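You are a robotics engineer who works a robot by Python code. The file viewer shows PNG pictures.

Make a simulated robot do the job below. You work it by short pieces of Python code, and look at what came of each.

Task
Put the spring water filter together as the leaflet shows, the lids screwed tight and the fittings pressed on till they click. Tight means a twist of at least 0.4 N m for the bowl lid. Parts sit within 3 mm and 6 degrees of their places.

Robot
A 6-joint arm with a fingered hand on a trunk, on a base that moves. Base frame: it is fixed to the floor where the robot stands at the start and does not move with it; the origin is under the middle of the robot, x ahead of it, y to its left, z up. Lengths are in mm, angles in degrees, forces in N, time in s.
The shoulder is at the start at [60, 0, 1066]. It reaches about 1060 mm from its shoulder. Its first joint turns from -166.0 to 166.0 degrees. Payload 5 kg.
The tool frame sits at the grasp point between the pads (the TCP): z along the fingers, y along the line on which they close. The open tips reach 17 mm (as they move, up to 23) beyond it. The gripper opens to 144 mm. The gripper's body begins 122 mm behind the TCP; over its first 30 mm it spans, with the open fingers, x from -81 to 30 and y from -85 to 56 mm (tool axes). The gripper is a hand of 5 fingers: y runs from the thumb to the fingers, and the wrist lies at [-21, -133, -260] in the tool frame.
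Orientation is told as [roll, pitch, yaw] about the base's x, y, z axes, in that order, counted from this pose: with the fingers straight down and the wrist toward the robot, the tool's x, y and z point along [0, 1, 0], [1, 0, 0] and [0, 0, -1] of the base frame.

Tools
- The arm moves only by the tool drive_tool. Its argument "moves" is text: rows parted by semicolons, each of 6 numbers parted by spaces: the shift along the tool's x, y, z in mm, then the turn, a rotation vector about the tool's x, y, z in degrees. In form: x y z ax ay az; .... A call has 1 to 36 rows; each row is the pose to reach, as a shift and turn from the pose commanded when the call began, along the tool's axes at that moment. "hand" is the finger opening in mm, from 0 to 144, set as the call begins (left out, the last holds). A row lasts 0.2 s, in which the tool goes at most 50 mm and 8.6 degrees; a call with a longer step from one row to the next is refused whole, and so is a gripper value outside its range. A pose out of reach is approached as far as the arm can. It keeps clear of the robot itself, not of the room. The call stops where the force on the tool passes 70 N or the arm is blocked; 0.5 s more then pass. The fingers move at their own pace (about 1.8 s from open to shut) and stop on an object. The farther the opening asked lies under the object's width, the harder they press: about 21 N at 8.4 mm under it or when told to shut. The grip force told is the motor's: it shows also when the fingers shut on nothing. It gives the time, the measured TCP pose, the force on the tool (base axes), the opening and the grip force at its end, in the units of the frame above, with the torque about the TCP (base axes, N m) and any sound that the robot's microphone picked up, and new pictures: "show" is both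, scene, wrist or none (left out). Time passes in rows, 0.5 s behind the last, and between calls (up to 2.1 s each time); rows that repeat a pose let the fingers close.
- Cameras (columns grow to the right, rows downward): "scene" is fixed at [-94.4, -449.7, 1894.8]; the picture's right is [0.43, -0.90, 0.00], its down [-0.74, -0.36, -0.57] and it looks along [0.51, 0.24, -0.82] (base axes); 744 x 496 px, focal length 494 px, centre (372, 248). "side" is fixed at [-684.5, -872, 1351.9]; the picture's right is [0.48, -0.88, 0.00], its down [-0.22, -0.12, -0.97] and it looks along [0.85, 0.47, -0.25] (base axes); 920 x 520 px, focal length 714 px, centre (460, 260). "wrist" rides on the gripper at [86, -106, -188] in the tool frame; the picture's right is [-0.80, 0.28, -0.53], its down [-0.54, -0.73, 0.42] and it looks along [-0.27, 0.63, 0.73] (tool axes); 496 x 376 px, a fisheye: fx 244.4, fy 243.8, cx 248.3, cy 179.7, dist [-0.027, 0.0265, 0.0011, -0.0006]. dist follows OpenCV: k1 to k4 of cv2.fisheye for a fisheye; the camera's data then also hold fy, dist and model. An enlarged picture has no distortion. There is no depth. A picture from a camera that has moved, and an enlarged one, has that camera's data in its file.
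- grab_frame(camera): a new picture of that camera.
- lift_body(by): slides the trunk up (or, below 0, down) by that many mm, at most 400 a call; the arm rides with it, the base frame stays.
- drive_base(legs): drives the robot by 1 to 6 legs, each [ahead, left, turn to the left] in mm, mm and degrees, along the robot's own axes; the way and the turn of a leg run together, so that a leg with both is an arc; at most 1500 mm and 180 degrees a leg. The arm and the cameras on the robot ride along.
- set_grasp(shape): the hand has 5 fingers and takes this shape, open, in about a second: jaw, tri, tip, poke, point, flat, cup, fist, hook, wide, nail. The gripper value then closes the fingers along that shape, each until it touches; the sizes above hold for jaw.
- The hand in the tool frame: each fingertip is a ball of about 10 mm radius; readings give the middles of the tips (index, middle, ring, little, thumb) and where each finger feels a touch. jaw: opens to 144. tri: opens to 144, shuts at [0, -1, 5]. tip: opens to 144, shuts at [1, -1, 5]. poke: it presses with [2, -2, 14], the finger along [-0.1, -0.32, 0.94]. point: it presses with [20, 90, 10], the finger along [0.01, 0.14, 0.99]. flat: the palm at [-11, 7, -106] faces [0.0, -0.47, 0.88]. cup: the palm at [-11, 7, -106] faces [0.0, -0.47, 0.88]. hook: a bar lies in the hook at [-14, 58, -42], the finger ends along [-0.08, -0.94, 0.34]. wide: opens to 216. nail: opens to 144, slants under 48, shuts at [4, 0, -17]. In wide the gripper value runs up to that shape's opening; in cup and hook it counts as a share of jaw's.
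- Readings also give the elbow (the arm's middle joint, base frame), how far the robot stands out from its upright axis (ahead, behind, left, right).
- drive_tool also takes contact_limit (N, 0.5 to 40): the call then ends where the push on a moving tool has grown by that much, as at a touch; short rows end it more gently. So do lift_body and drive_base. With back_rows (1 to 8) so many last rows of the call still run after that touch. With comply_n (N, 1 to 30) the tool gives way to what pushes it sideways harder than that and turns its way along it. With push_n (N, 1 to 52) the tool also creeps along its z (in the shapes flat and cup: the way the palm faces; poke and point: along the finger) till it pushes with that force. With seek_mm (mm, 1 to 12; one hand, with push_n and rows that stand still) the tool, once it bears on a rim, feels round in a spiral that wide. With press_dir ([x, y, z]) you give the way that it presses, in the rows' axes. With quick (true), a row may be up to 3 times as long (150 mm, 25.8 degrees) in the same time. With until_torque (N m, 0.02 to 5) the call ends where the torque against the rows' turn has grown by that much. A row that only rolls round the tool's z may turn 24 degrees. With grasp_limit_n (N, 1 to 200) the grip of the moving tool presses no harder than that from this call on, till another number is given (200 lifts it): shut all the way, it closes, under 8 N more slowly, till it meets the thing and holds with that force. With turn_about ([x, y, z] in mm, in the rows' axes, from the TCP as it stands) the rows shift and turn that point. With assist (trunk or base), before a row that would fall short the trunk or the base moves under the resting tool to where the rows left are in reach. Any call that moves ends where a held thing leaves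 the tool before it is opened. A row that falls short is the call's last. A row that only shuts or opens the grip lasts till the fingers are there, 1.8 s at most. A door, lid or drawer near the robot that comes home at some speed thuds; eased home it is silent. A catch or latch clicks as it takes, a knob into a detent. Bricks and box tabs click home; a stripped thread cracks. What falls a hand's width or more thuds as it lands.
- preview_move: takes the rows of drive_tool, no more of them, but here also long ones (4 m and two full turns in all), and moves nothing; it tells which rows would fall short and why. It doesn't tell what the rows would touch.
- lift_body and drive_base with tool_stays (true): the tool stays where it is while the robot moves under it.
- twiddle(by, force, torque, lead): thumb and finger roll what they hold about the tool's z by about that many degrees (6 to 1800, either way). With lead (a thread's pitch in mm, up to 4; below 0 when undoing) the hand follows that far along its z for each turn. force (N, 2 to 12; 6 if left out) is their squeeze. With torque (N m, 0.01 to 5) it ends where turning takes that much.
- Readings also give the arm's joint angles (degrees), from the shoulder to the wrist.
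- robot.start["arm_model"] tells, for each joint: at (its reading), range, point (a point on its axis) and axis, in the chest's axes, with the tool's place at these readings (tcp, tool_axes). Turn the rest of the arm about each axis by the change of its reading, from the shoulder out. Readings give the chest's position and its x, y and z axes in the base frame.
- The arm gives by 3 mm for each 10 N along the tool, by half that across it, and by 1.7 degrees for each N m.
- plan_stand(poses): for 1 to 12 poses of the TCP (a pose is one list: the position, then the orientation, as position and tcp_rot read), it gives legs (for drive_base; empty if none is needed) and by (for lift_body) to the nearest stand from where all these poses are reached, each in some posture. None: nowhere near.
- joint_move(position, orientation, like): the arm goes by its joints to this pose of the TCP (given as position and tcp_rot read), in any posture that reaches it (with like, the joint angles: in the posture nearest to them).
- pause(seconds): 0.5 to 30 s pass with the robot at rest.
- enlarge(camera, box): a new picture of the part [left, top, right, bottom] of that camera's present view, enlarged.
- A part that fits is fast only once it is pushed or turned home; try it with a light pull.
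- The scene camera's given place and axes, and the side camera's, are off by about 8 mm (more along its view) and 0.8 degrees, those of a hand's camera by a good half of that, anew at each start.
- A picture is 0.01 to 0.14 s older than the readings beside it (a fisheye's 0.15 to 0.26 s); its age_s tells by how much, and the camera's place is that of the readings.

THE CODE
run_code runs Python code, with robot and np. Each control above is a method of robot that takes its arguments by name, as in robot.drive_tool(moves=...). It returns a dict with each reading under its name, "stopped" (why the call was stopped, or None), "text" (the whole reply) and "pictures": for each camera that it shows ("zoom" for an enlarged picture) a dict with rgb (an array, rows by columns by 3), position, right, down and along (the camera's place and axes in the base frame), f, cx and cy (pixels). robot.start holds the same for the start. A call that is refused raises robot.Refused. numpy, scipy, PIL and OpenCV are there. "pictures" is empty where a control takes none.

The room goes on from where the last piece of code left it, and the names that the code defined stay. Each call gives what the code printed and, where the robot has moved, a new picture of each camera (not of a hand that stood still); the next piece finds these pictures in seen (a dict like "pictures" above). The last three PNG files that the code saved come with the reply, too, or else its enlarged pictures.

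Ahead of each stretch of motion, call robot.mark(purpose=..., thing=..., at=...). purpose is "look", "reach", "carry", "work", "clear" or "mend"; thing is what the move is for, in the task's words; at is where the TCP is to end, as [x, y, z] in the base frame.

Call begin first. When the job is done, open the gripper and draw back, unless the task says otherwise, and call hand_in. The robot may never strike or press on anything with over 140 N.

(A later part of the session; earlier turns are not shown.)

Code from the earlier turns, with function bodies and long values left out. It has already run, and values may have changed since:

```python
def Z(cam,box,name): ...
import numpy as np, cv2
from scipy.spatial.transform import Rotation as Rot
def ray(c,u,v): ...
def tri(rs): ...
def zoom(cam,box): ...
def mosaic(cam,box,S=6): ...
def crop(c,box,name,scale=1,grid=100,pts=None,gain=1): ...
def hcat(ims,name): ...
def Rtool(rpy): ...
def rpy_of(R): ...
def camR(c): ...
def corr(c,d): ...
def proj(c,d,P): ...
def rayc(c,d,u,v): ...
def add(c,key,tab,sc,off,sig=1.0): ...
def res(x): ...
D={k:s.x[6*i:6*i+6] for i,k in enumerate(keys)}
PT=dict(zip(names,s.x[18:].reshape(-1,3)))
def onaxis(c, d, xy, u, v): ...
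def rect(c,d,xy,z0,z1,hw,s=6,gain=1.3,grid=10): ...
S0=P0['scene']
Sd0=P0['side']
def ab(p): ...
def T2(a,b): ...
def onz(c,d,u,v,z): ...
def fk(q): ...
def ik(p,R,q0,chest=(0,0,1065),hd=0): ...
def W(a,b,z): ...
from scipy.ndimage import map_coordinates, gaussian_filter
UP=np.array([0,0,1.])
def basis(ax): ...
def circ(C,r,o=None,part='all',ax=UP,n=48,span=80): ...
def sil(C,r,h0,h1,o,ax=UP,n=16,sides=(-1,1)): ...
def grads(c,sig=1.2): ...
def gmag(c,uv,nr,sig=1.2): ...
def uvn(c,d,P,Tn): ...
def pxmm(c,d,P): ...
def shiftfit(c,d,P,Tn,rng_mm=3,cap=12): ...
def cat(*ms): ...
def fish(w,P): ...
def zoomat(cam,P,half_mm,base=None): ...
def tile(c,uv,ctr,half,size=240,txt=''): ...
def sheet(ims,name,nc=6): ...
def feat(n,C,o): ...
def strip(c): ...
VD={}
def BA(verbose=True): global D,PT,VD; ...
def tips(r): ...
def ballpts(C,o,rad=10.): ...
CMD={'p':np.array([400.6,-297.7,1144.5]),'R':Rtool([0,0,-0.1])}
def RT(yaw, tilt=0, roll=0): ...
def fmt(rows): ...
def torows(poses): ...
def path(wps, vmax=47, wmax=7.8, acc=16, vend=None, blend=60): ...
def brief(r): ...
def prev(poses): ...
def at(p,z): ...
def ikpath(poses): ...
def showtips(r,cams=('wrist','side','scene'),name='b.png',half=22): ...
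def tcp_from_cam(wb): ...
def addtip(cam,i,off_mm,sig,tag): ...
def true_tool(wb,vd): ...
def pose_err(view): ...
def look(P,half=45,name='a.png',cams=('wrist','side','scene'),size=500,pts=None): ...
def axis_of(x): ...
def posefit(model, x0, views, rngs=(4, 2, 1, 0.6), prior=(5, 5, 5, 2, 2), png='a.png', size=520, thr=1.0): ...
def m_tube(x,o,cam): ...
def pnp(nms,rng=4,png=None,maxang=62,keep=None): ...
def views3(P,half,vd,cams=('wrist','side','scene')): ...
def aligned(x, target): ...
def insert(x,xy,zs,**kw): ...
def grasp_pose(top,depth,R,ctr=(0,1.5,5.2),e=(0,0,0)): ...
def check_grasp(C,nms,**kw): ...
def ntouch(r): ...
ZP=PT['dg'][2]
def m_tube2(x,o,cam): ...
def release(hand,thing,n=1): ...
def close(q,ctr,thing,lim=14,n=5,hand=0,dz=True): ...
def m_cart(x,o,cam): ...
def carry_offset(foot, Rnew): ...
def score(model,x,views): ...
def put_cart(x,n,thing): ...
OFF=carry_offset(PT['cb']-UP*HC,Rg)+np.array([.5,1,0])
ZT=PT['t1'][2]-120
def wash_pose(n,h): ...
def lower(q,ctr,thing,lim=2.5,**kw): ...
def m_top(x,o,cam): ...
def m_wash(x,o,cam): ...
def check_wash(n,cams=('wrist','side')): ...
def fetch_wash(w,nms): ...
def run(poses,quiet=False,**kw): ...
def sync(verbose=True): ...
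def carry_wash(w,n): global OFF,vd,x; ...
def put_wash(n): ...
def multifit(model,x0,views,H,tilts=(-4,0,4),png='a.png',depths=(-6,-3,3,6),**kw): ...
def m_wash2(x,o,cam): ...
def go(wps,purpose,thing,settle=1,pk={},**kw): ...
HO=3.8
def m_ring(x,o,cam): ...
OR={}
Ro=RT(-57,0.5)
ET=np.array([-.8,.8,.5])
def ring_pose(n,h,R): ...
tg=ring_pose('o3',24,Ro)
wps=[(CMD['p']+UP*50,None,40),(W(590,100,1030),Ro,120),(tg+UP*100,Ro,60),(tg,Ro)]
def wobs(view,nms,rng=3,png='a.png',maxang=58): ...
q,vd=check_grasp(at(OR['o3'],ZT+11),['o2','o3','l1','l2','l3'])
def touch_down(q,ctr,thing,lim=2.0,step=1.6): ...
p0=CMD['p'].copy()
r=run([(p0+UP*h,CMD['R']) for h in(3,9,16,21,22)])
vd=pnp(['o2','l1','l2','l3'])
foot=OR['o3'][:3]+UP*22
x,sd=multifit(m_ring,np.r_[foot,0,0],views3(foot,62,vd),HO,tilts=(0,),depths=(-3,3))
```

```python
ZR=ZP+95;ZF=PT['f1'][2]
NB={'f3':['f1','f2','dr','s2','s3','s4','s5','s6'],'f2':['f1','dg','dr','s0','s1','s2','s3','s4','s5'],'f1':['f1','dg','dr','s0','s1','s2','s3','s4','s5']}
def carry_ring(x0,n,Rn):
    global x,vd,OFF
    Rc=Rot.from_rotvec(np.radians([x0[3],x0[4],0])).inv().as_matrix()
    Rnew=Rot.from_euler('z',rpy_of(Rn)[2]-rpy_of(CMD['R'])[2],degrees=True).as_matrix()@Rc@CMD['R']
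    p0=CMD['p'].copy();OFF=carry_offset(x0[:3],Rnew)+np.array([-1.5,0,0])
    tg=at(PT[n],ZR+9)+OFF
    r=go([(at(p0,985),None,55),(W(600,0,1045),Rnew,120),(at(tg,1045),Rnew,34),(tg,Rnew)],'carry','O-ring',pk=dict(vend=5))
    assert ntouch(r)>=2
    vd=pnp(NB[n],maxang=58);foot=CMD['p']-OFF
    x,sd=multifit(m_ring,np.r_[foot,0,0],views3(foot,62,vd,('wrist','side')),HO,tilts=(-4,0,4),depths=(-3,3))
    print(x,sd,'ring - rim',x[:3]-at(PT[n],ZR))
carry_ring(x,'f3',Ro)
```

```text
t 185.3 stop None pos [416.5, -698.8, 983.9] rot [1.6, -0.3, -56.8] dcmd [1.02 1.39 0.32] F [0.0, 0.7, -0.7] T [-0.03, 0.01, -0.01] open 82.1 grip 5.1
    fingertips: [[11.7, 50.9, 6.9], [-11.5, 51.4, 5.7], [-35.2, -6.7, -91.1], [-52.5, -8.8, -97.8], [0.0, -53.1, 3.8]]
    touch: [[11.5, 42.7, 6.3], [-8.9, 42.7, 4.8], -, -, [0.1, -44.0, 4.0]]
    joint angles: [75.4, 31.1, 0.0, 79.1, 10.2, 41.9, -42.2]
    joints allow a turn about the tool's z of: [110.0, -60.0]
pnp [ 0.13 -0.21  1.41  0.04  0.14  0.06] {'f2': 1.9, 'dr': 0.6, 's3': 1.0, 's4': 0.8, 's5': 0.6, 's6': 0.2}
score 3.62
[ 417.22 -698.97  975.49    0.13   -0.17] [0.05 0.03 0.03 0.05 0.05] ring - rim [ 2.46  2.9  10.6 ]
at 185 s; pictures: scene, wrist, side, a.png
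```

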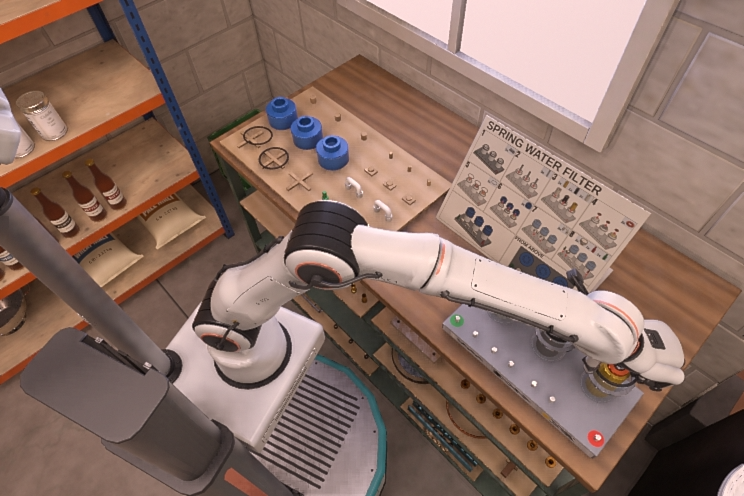

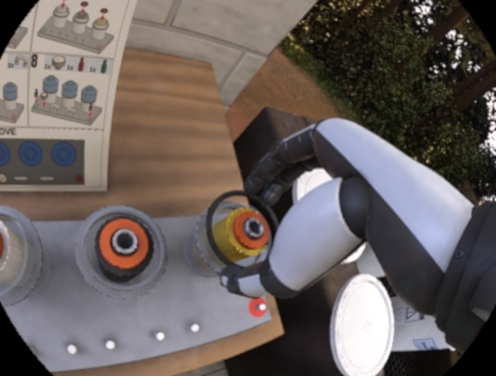

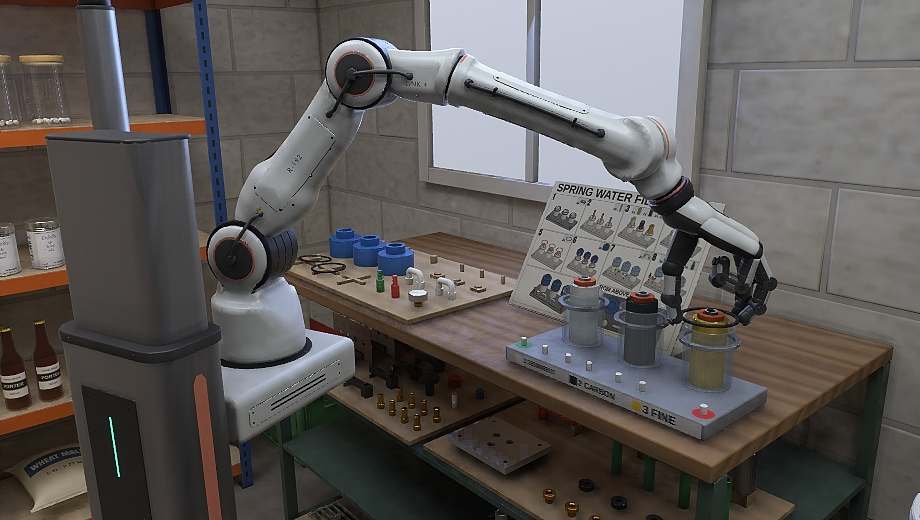

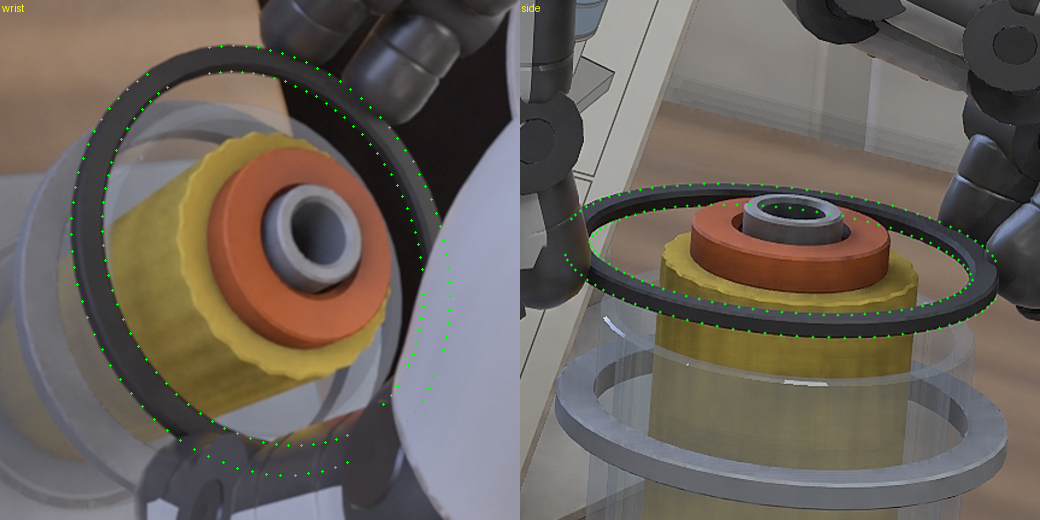

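```python
def centre_ring(n):
    global x,vd
    robot.mark(purpose='carry',thing='O-ring',at=aligned(x,at(PT[n],ZF+3))[0].tolist())
    r=run([aligned(x,at(PT[n],z)) for z in((x[2]+ZR+3.5)/2,ZR+3.5,ZR+3.3)],quiet=True)
    vd=pnp(NB[n],maxang=58);foot=at(PT[n],ZR+3.3)
    x,sd=posefit(m_ring,np.r_[foot,0,0],views3(foot,62,vd,('wrist','side')),rngs=(2,1,.6))
    print(x,'ring - rim',x[:3]-at(PT[n],ZR))
def lower_ring(n):
    r=insert(x,PT[n],[ZR+1.8,ZR,ZR-2.5,ZR-6,ZR-10,ZR-14,ZF+2.5],contact_limit=2.5)
    vd=pnp(NB[n],maxang=58);foot=at(PT[n],ZF+3)
    xx,sd=multifit(m_ring,np.r_[foot,0,0],views3(foot,62,vd,('wrist','side')),HO,tilts=(0,),depths=(-3,3),png='b.png')
    print('ring - flange',xx[:3]-PT[n],xx[3:]);return xx
centre_ring('f3')
assert np.linalg.norm(x[:2]-PT['f3'][:2])<2
xx=lower_ring('f3')
```

```text
pnp [-0.11 -0.41  0.12 -0.06  0.13  0.11] {'f2': 0.3, 'dr': 0.6, 's3': 0.7, 's4': 0.5, 's5': 0.8, 's6': 0.8}
[ 414.77 -701.51  966.96    0.09   -0.25] ring - rim [0.01 0.36 2.07]
t 187.8 stop None pos [414.3, -702.8, 957.2] rot [1.0, -0.3, -56.9] dcmd [ 1.23  0.62 -0.18] F [-0.1, 0.4, -0.7] T [0.0, 0.04, -0.01] open 82.1 grip 4.8
    fingertips: [[11.7, 50.9, 6.9], [-11.5, 51.4, 5.7], [-35.2, -6.7, -91.1], [-52.5, -8.8, -97.8], [0.0, -53.1, 3.8]]
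    touch: [[11.0, 42.9, 6.6], [-9.3, 43.3, 4.8], -, -, [-0.9, -43.7, 5.0]]
    joint angles: [75.5, 32.8, 0.0, 80.1, 12.0, 38.8, -43.2]
    joints allow a turn about the tool's z of: [110.0, -60.0]
foot z now ~ 948.2552347852951 target 948.0433026556296
pnp [-0.13 -0.96 -0.89 -0.02  0.1   0.04] {'f2': 0.5, 'dr': 0.6, 's3': 0.3, 's4': 0.7, 's5': 0.6, 's6': 0.5}
score 2.55
ring - flange [ 1.06 -0.85  3.01] [-0.11 -1.08]
at 188 s; pictures: scene, wrist, side, a.png, b.png
```

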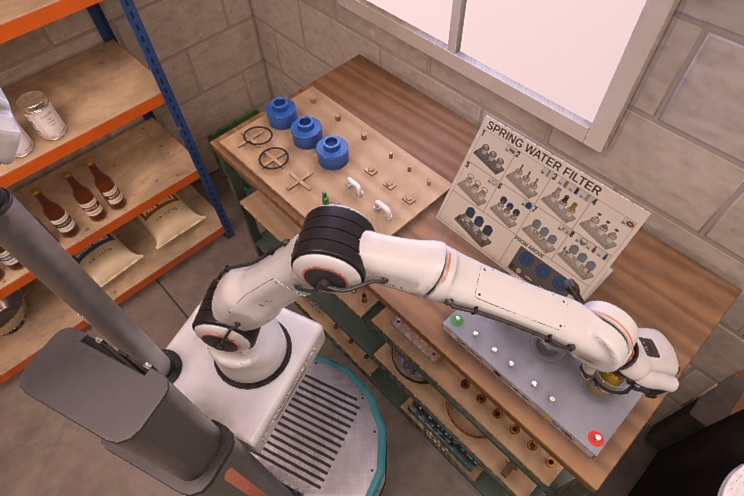

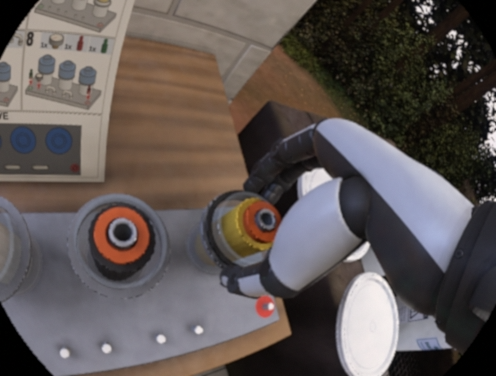

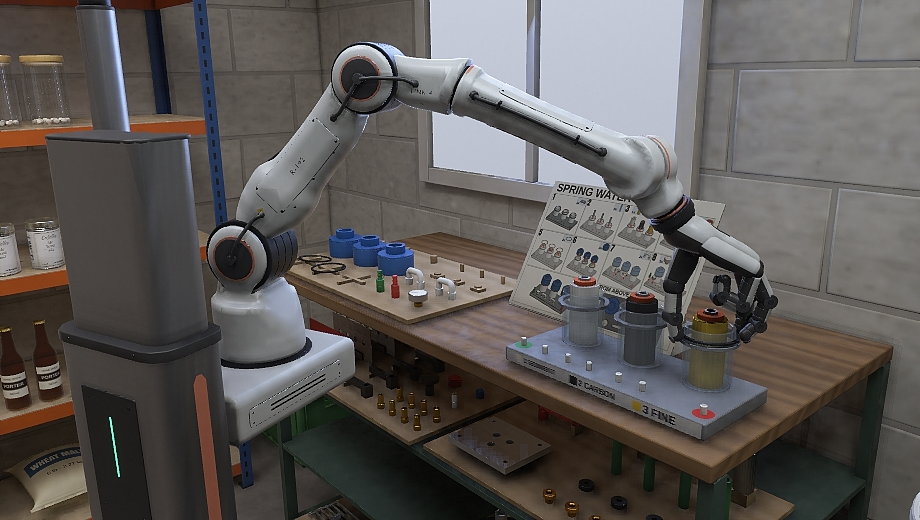

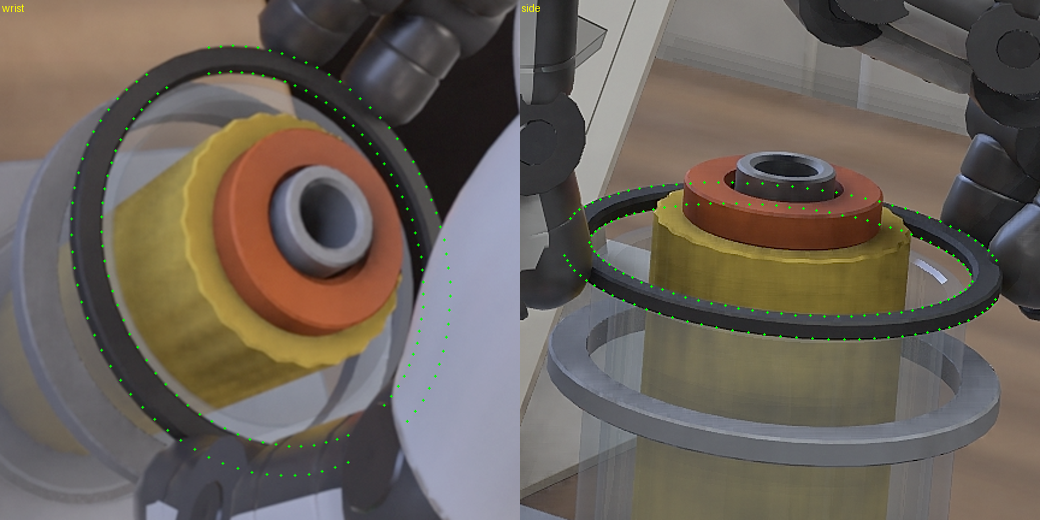

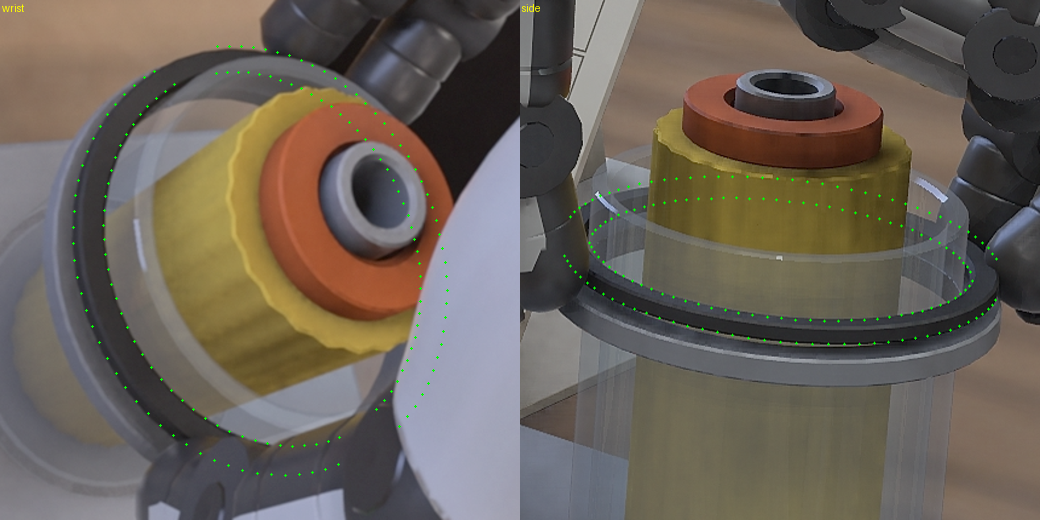

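```python
release(102,'O-ring')
p=onz(S0,D['scene'],229,236,0);print('post foot',p,ab(p))
p=onz(Sd0,D['side'],246,487,0);print('post foot side',p,ab(p))
for uv in[(165,103),(197,175),(163,104)]:
    o,w=rayc(S0,D['scene'],*uv);t=((p[:2]-o[:2])@w[:2])/(w[:2]@w[:2]);print(o+t*w)
for uv in[(0,185),(100,140)]: print('shelf front', onz(S0,D['scene'],*uv,950))
look(PT['f3'],62,cams=('wrist','side'));
```

```text
released t 189.3 open 101.3 touch None F [0.1, 0.6, -0.1]
post foot [835.82 814.4    0.  ] [ 495.59 1056.52    0.  ]
post foot side [831.77 808.91   0.  ] [ 493.73 1049.96    0.  ]
[821.26 816.51 797.74]
[818.44 818.51 439.35]
[815.16 820.8  796.59]
shelf front [252.87 828.28 950.  ]
shelf front [492.6  706.71 950.  ]
at 189 s; pictures: scene, wrist, side, a.png
```

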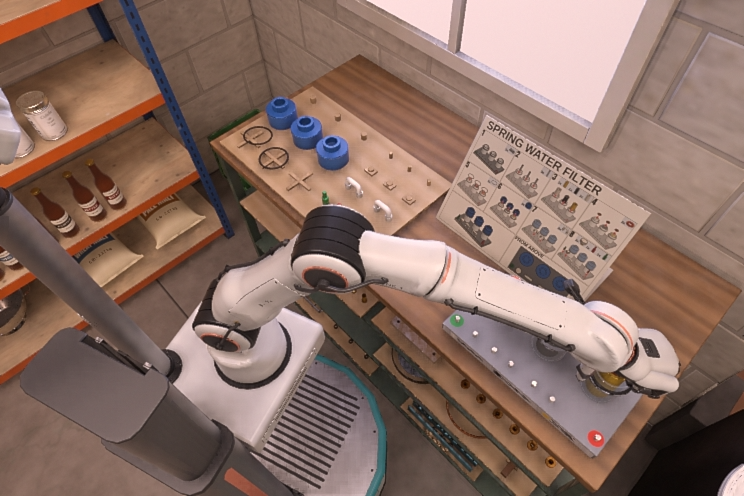

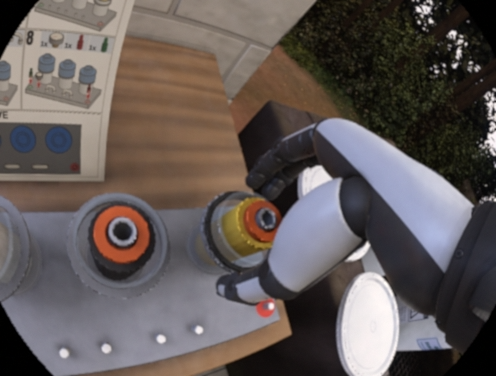

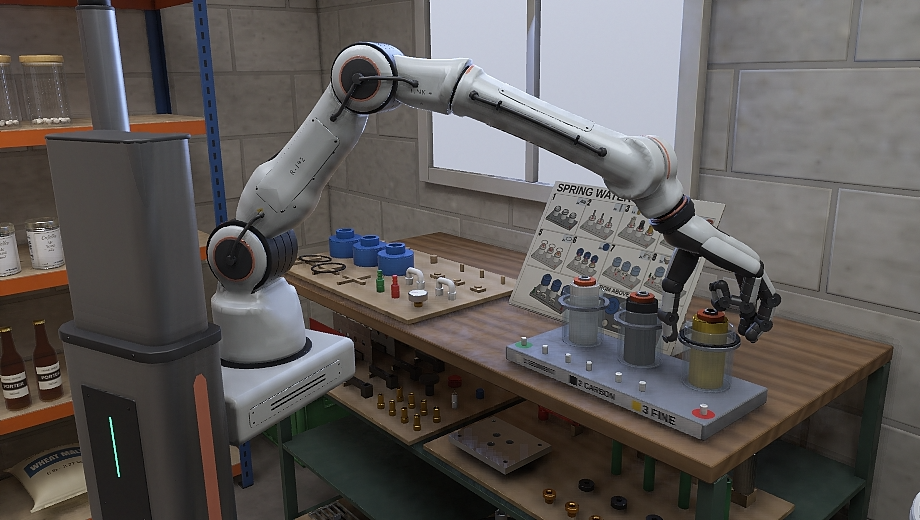

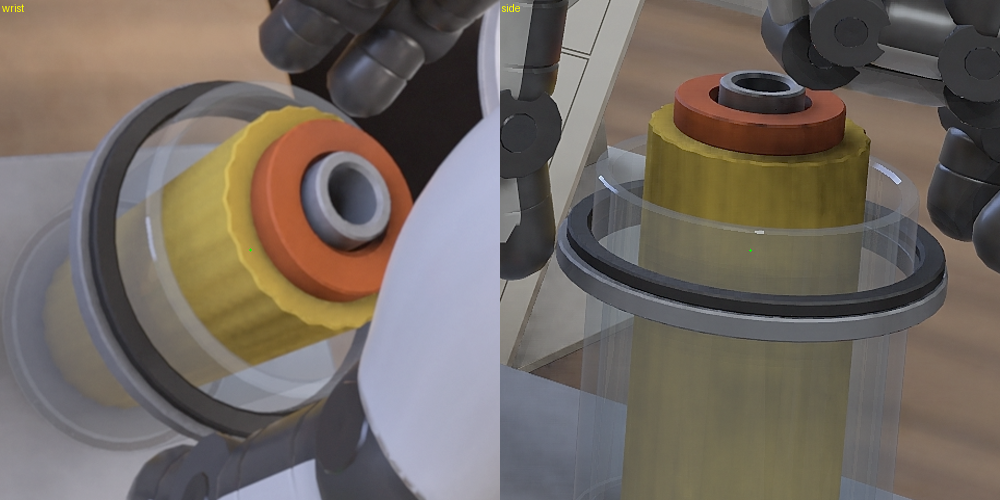

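```python
ET=np.array([-1.,0.,0])
tg=ring_pose('o2',24,Ro)
wps=[(at(CMD['p'],1040),None,40),(W(590,100,1030),Ro,120),(tg+UP*100,Ro,60),(tg,Ro)]
ikpath(path(wps))
r=go(wps,'reach','O-ring',hand=102,pk=dict(vend=5))
q,vd=check_grasp(at(OR['o2'],ZT+11),['o2','l1','l2','l3'])
assert np.abs(q[:2]).max()<4.5 and 8<q[2]<17
xo1,sd=posefit(m_ring,OR['o1'],views3(OR['o1'][:3],60,vd,('wrist',)),rngs=(2,1,.6),png='c.png');print('o1',xo1,OR['o1'])
r=touch_down(q,(.3,.3,4.8),'O-ring')
r=run([(CMD['p'],CMD['R'])]*2,hand=0,grasp_limit_n=5)
look(PT['o2'],70);
```

```text
q min [-41.42 -18.64  77.15 -64.89  34.19 -42.78   0.  ] max [ 75.75  33.71 131.32  10.95  88.42  95.13   0.  ] step [ 8.4   6.68  8.89  7.85  5.2  10.94  0.  ]
t 196.1 stop None pos [701.9, 279.8, 879.2] rot [0.0, -0.6, -57.0] dcmd [ 1.47 -2.52 -1.08] F [-0.3, 1.3, 1.0] T [0.0, 0.02, 0.01] open 101.4 grip 0.0
    fingertips: [[11.3, 60.2, 6.5], [-12.5, 61.1, 5.3], [-34.9, -9.9, -76.9], [-51.3, -12.8, -88.3], [-0.3, -62.7, 4.3]]
    joint angles: [-41.1, 33.6, 0.0, 90.9, -63.6, 80.1, 95.5]
    joints allow a turn about the tool's z of: [140.0, -70.0]
pnp [ 0.58  0.18  0.43  0.   -0.01 -0.02] {'o2': 2.1, 'l1': 0.2, 'l2': 0.8, 'l3': 0.9}
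true-cmd [ 0.49 -2.21 -1.23] part in tool [ 0.28 -2.49 11.74]
o1 [762.7  379.49 863.46   3.45   7.51] [763.02 379.48 861.26   2.67   6.4 ]
t 197.8 stop stopped in row 4: the force on the tool changed by as much as was asked; the commanded pose now lies on the row's line, as far along as the tool got pos [699.7, 284.2, 872.5] rot [0.0, -0.6, -57.0] dcmd [0. 0. 0.] F [0.7, 0.5, 1.3] T [0.04, 0.0, 0.01] open 101.4 grip 0.0
    fingertips: [[11.3, 60.2, 6.5], [-12.5, 61.1, 5.3], [-34.9, -9.9, -76.9], [-51.3, -12.8, -88.3], [-0.3, -62.7, 4.3]]
    touch: [-, -, -, -, [5.4, -70.1, 16.6]]
    joint angles: [-41.5, 34.2, 0.0, 90.9, -63.4, 79.8, 96.2]
    joints allow a turn about the tool's z of: [140.0, -70.0]
    stopped in row 4: the force on the tool changed by as much as was asked; the commanded pose now lies on the row's line, as far along as the tool got
sync dp [-0.35  0.76  1.02] dR [ 0.09  0.05 -0.01]
t 198.7 stop None pos [699.6, 284.4, 872.8] rot [0.0, -0.5, -57.0] dcmd [ 0.25 -0.56 -0.72] F [1.1, 0.4, 2.2] T [0.06, 0.07, -0.01] open 83.6 grip 1.6
    mean force: [-0.12, 0.39, 1.31]
    fingertips: [[11.9, 52.8, 5.9], [-11.8, 50.8, 5.4], [-34.9, -9.9, -76.9], [-51.3, -12.8, -88.3], [0.1, -54.0, 3.5]]
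    touch: [[12.5, 43.2, 6.4], [-9.4, 42.1, 4.2], -, -, [3.1, -51.5, 9.7]]
    joint angles: [-41.4, 34.1, 0.0, 90.9, -63.3, 79.7, 96.1]
    joints allow a turn about the tool's z of: [140.0, -70.0]
at 199 s; pictures: scene, wrist, side, c.png, a.png
```

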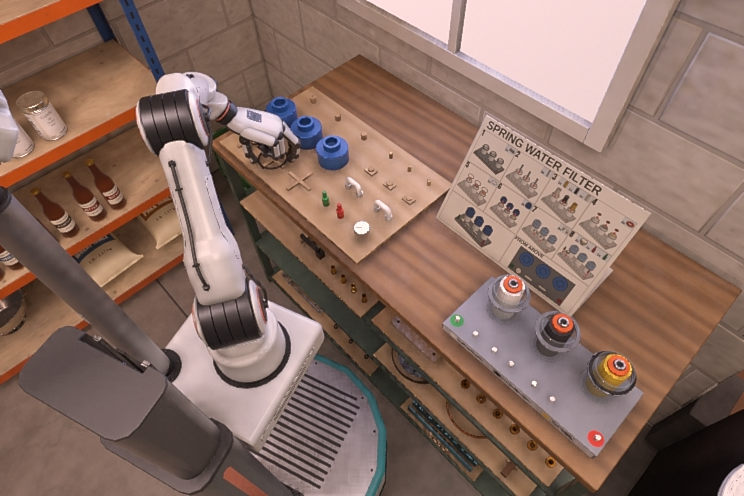

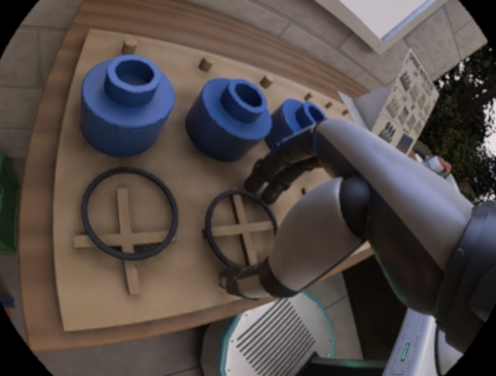

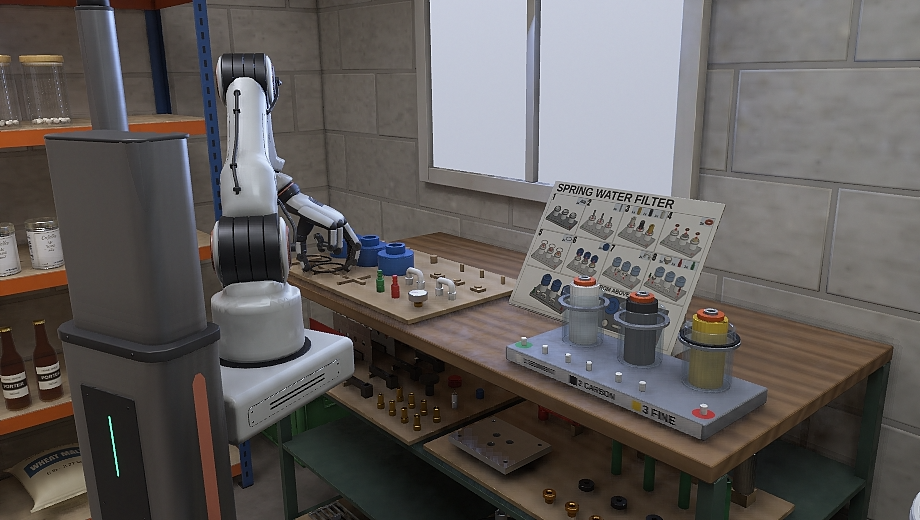

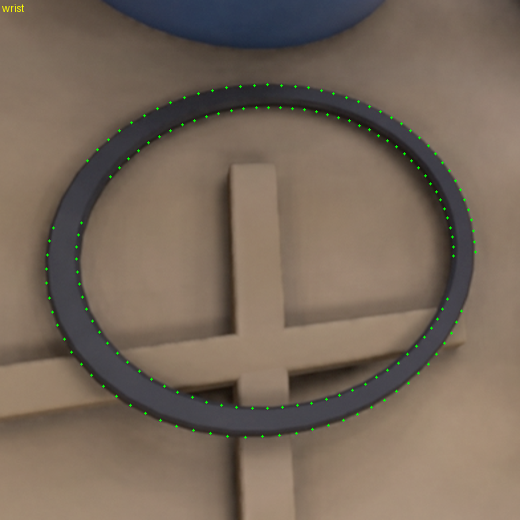

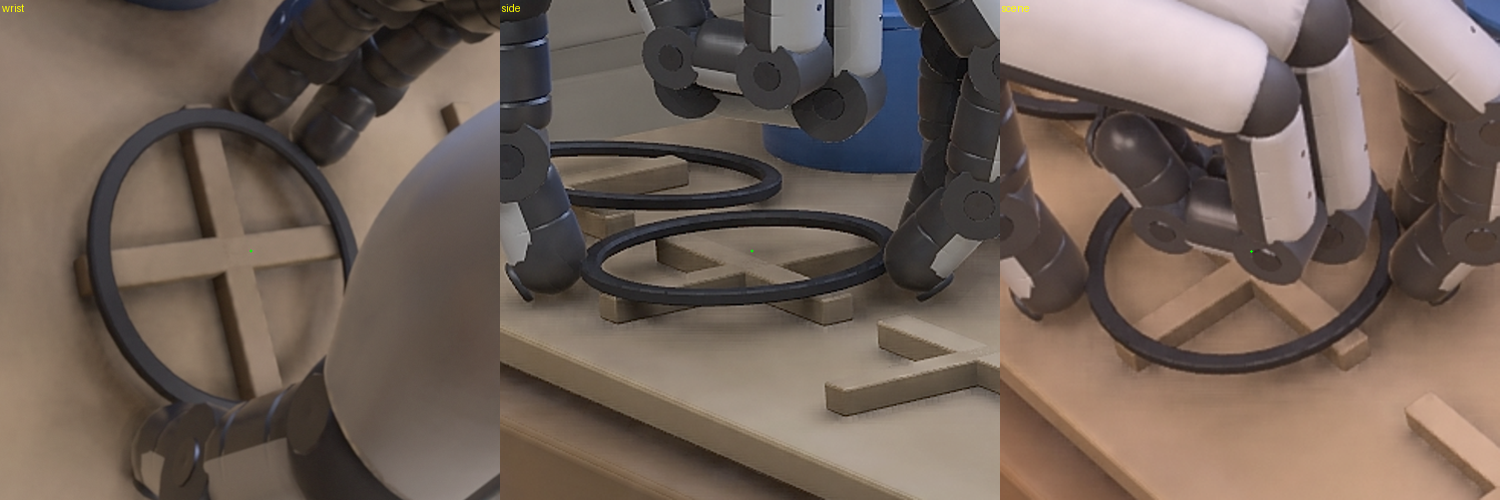

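```python
def go(wps,purpose,thing,settle=1,pre=(),pk={},**kw):
    p0=CMD['p'].copy();ps=[(p0+UP*h,CMD['R']) for h in pre]
    if pre: CMD['p']=ps[-1][0]
    try: ps=ps+path(wps,**pk)
    finally: CMD['p']=p0
    ps=ps+[ps[-1]]*settle
    assert len(ps)<=36,len(ps)
    r=robot.preview_move(moves=fmt(torows(ps)))
    if 'every row is in reach' not in r['text']: print(r['text']);raise Exception('reach')
    robot.mark(purpose=purpose,thing=thing,at=[round(float(v),1) for v in ps[-1][0]])
    return run(ps,**kw)
def carry_ring(x0,n,Rn,pre=(.2,1,5)):
    global x,vd,OFF
    Rc=Rot.from_rotvec(np.radians([x0[3],x0[4],0])).inv().as_matrix()
    Rnew=Rot.from_euler('z',rpy_of(Rn)[2]-rpy_of(CMD['R'])[2],degrees=True).as_matrix()@Rc@CMD['R']
    p0=CMD['p'].copy();OFF=carry_offset(x0[:3],Rnew)+np.array([-1.5,-.5,0])
    tg=at(PT[n],ZR+9)+OFF
    r=go([(at(p0,985),None,55),(W(600,0,1045),Rnew,120),(at(tg,1045),Rnew,34),(tg,Rnew)],'carry','O-ring',pre=pre,pk=dict(vend=5))
    assert ntouch(r)>=2
    vd=pnp(NB[n],maxang=58);foot=CMD['p']-OFF
    x,sd=multifit(m_ring,np.r_[foot,0,0],views3(foot,62,vd,('wrist','side')),HO,tilts=(-4,0,4),depths=(-3,3))
    print(x,sd,'ring - rim',x[:3]-at(PT[n],ZR))
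x0=np.r_[CMD['p']+CMD['R']@np.array([0,0,0.])-UP*9,0,0]
carry_ring(x0,'f2',Ro)
```

```text
t 205.6 stop None pos [456.4, -585.3, 982.0] rot [0.1, -0.6, -57.0] dcmd [-0.61  0.17 -0.88] F [-0.1, 0.1, -0.1] T [0.0, -0.01, 0.01] open 81.8 grip 4.8
    fingertips: [[11.9, 52.8, 5.9], [-11.8, 50.8, 5.4], [-34.5, -7.3, -91.4], [-52.7, -9.7, -98.8], [-0.2, -52.6, 4.1]]
    touch: [[11.3, 43.3, 5.5], [-8.9, 42.1, 6.2], -, -, [1.4, -42.4, 4.4]]
    joint angles: [67.3, 15.9, 0.0, 101.6, 6.8, 30.2, -28.9]
    joints allow a turn about the tool's z of: [0.0, -110.0]
pnp [ 1.05 -1.58  0.2  -0.04  0.14  0.09] {'f1': 1.1, 'dg': 1.6, 'dr': 0.5, 's0': 1.5, 's1': 0.7, 's2': 0.6, 's3': 1.0, 's4': 0.7, 's5': 0.7}
score 3.42
[ 458.6  -585.27  971.77   -1.48   -0.02] [0.04 0.04 0.03 0.06 0.05] ring - rim [ 0.09 -0.3   6.89]
at 206 s; pictures: scene, wrist, side, a.png
```

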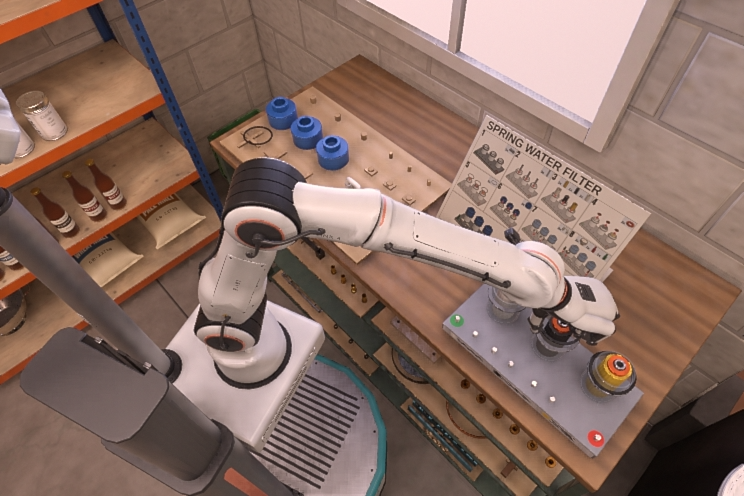

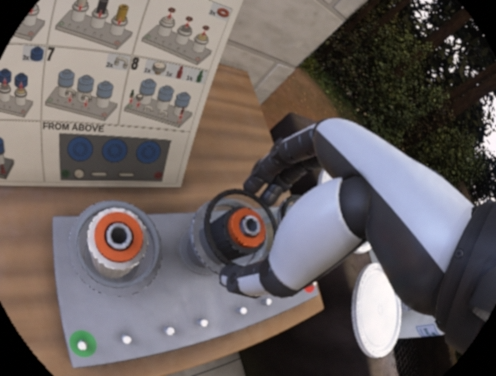

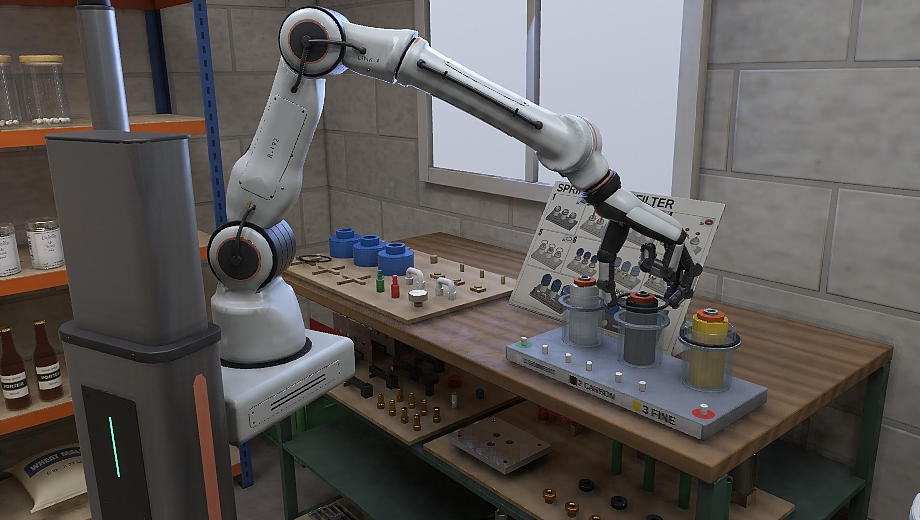

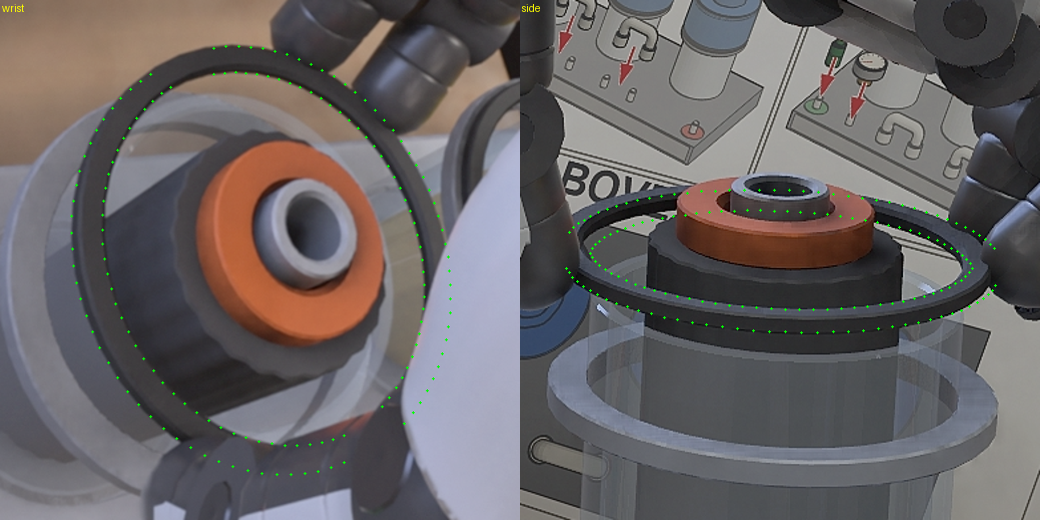

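```python
def m_ring2(x,o,cam):
    C=x[:3];ax=axis_of(x)
    ms=[circ(C+ax*(HO-.3),43.9,o,'far',ax,n=90,span=88),circ(C+ax*.2,43.9,o,'near',ax,n=90,span=88),circ(C+ax*(HO-.2),39.3,o,'near',ax,n=90,span=88),circ(C+ax*.2,39.3,o,'far',ax,n=90,span=88)]
    P,Tn=cat(*ms)
    return P,Tn
foot=CMD['p']-OFF
vs=views3(foot,58,vd)
x,sd=multifit(m_ring2,x,vs,HO,tilts=(-2,0,2),depths=(-2,-1,1,2),rngs=(1.5,1,.6));print(x,'ring - rim',x[:3]-at(PT['f2'],ZR))
c,d=vs[1];uv=proj(c,d,m_ring2(x,corr(c,d)[0],'side')[0]);m=uv.mean(0)
crop(c,[m[0]-200,m[1]-90,m[0]+200,m[1]+90],'b.png',3.6,0,uv,1.5);
```

```text
score 2.79
[ 458.33 -584.51  972.75   -0.74   -1.34] ring - rim [-0.18  0.46  7.87]
at 206 s; pictures: a.png, b.png
```

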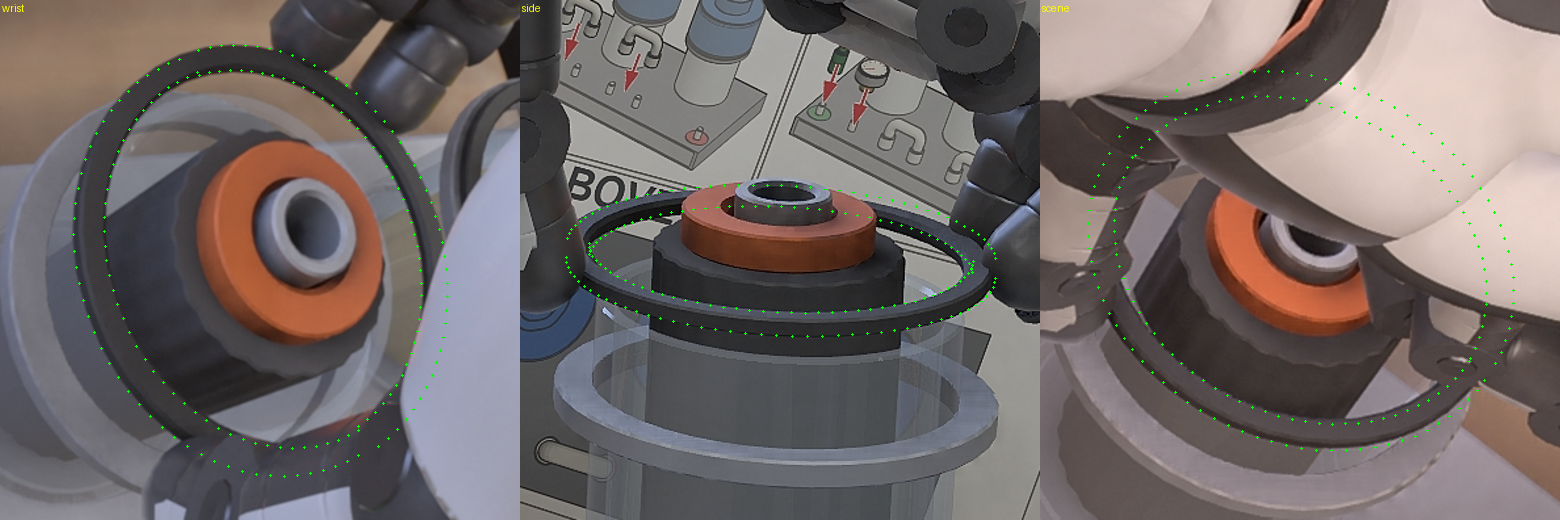

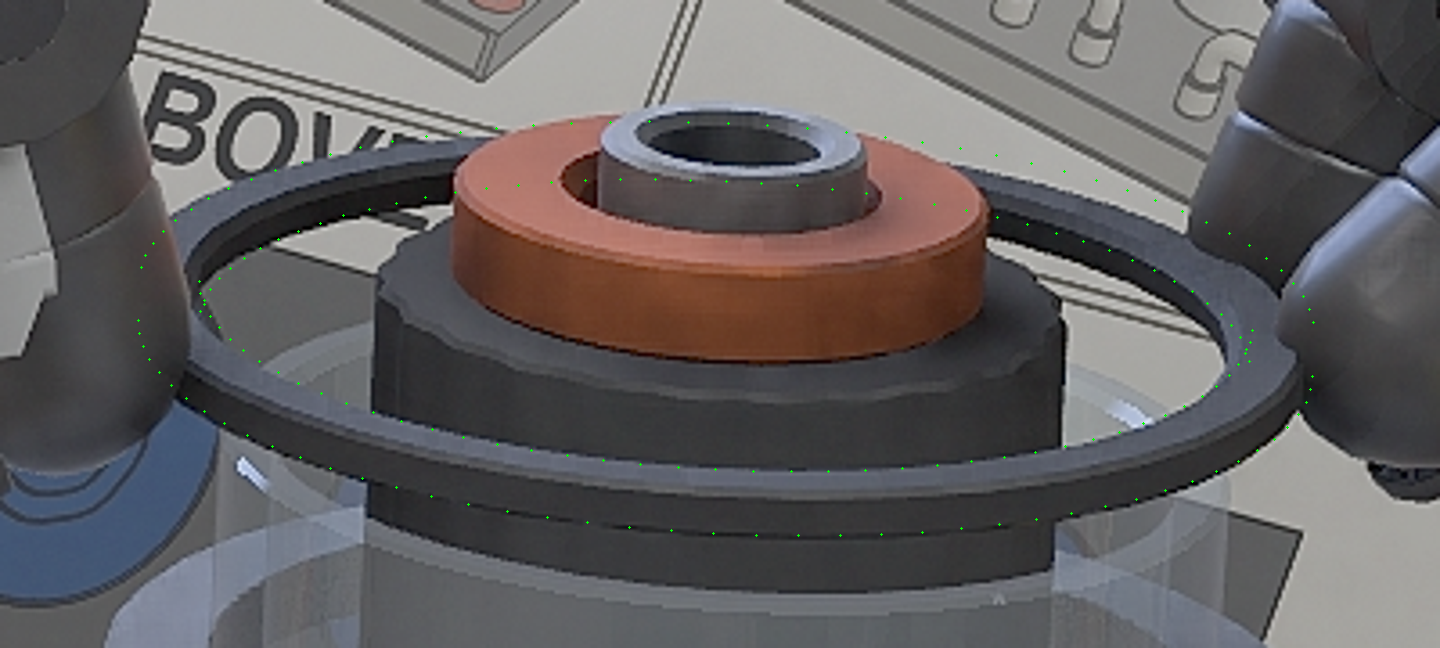

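```python
def gray(c,sig=1.2):
    k=('y',sig)
    if k not in c: c[k]=cv2.GaussianBlur((c['rgb'].astype(np.float32).mean(2)/255)**.5*255,(0,0),sig)
    return c[k]
def samp(img,uv): return map_coordinates(img,[uv[...,1]-.5,uv[...,0]-.5],order=1,mode='nearest')
def ring_score(x,views):
    t=0
    for c,d in views:
        o=corr(c,d)[0];C=x[:3];ax=axis_of(x);k=pxmm(c,d,C);g=gray(c,max(1,k*.3));s=[]
        for r_,h,part,sg in[(43.9,HO-.3,'far',1),(43.9,.2,'near',1),(39.3,HO-.2,'near',-1),(39.3,.2,'far',-1)]:
            P,Tn=circ(C+ax*h,r_,o,part,ax,n=120,span=89);uv,nr=uvn(c,d,P,Tn)
            nr=nr*np.sign(((uv-proj(c,d,C+ax*h))*nr).sum(1))[:,None]*sg
            a=samp(g,uv+nr*k*.5);b=samp(g,uv-nr*k*.5);s.append(np.tanh(np.maximum(a-b,-3)/25))
        t+=np.mean(s)
    return t/len(views)
from scipy.optimize import minimize
def ringfit(x0,views,png='a.png',spread=2.):
    rs=np.random.RandomState(0);best=None
    for i in range(14):
        x1=np.array(x0)+(rs.randn(5)*[spread,spread,spread*.7,2,2] if i else 0)
        s=minimize(lambda x:-ring_score(x,views),x1,method='Nelder-Mead',options=dict(initial_simplex=np.r_[[x1],x1+np.eye(5)*1.2],xatol=.03,fatol=1e-4,maxfev=350))
        if best is None or s.fun<best.fun: best=s
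    x=best.x
    ims=[]
    for c,d in views:
        uv=proj(c,d,m_ring2(x,corr(c,d)[0],c['cam'])[0]);m=(uv.max(0)+uv.min(0))/2;ims.append(tile(c,uv,m,np.abs(uv-m).max()*1.1+5,560,c['cam']))
    sheet(ims,png,3);print('ringscore',-best.fun,[round(ring_score(x,[v]),3) for v in views]);return x
x=ringfit(x,vs);print(x,x[:3]-at(PT['f2'],ZR))
xb=ringfit(x,vs[1:],'b.png');print(xb,xb[:3]-at(PT['f2'],ZR))
```

```text
ringscore 0.3253726661205292 [np.float32(0.537), np.float32(0.355), np.float32(0.084)]
[ 458.57 -586.34  970.31   -1.68   -1.13] [ 0.06 -1.38  5.43]

Python died in this piece (out of memory, or a crash in a library). The names are as they were before it; the robot is as its last call left it.
at 206 s; pictures: a.png
```

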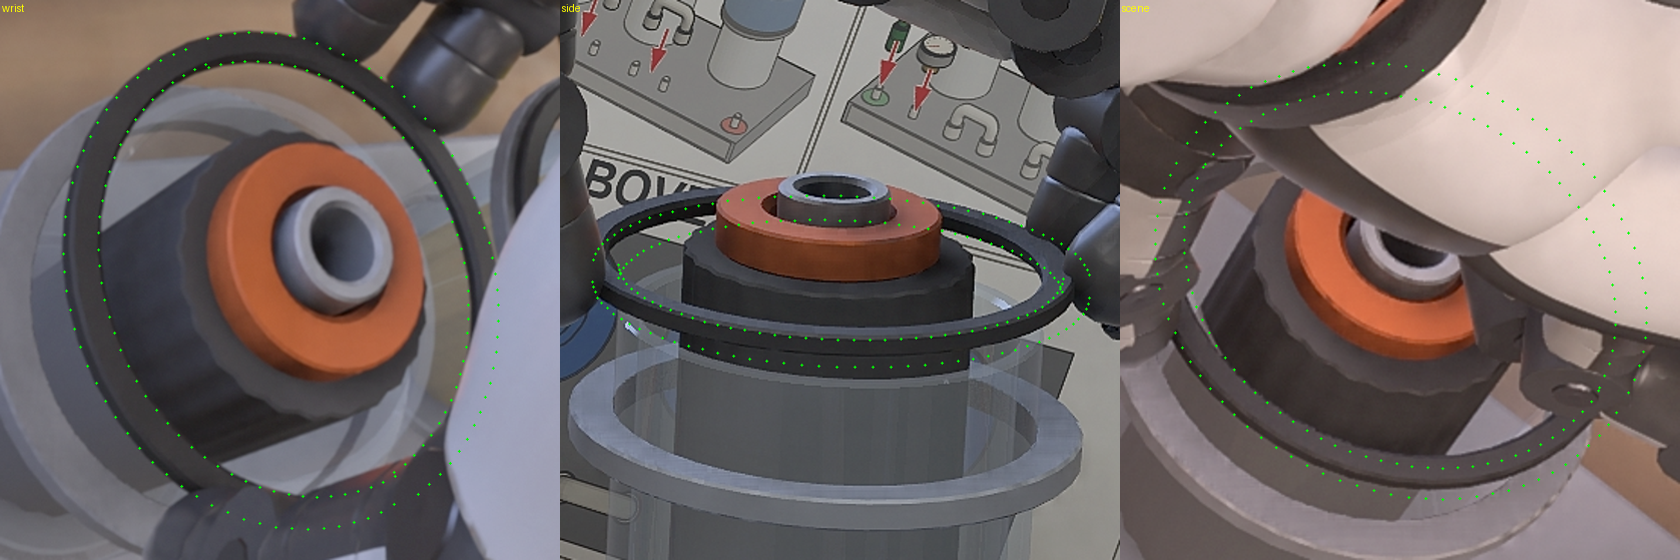

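```python
for t0 in[(-1.3,0),(-1.3,.6)]:
    x1=np.r_[at(PT['f2'],ZR)+[-.4,1.3,8.3],t0]
    x1,sd=posefit(m_ring2,x1,vs,rngs=(.9,.6,.5));print(x1[:3]-at(PT['f2'],ZR),x1[3:],score(m_ring2,x1,vs))
c,d=vs[1];uv=proj(c,d,m_ring2(x1,corr(c,d)[0],'side')[0]);m=uv.mean(0)
crop(c,[m[0]-200,m[1]-90,m[0]+200,m[1]+90],'b.png',3.6,0,uv,1.5);
```

```text
[-0.41  1.02  8.14] [-1.22 -1.17] 2.624498087470945
[-0.48  1.02  8.18] [-1.21 -0.56] 2.512411205492018
at 206 s; pictures: a.png, b.png
```

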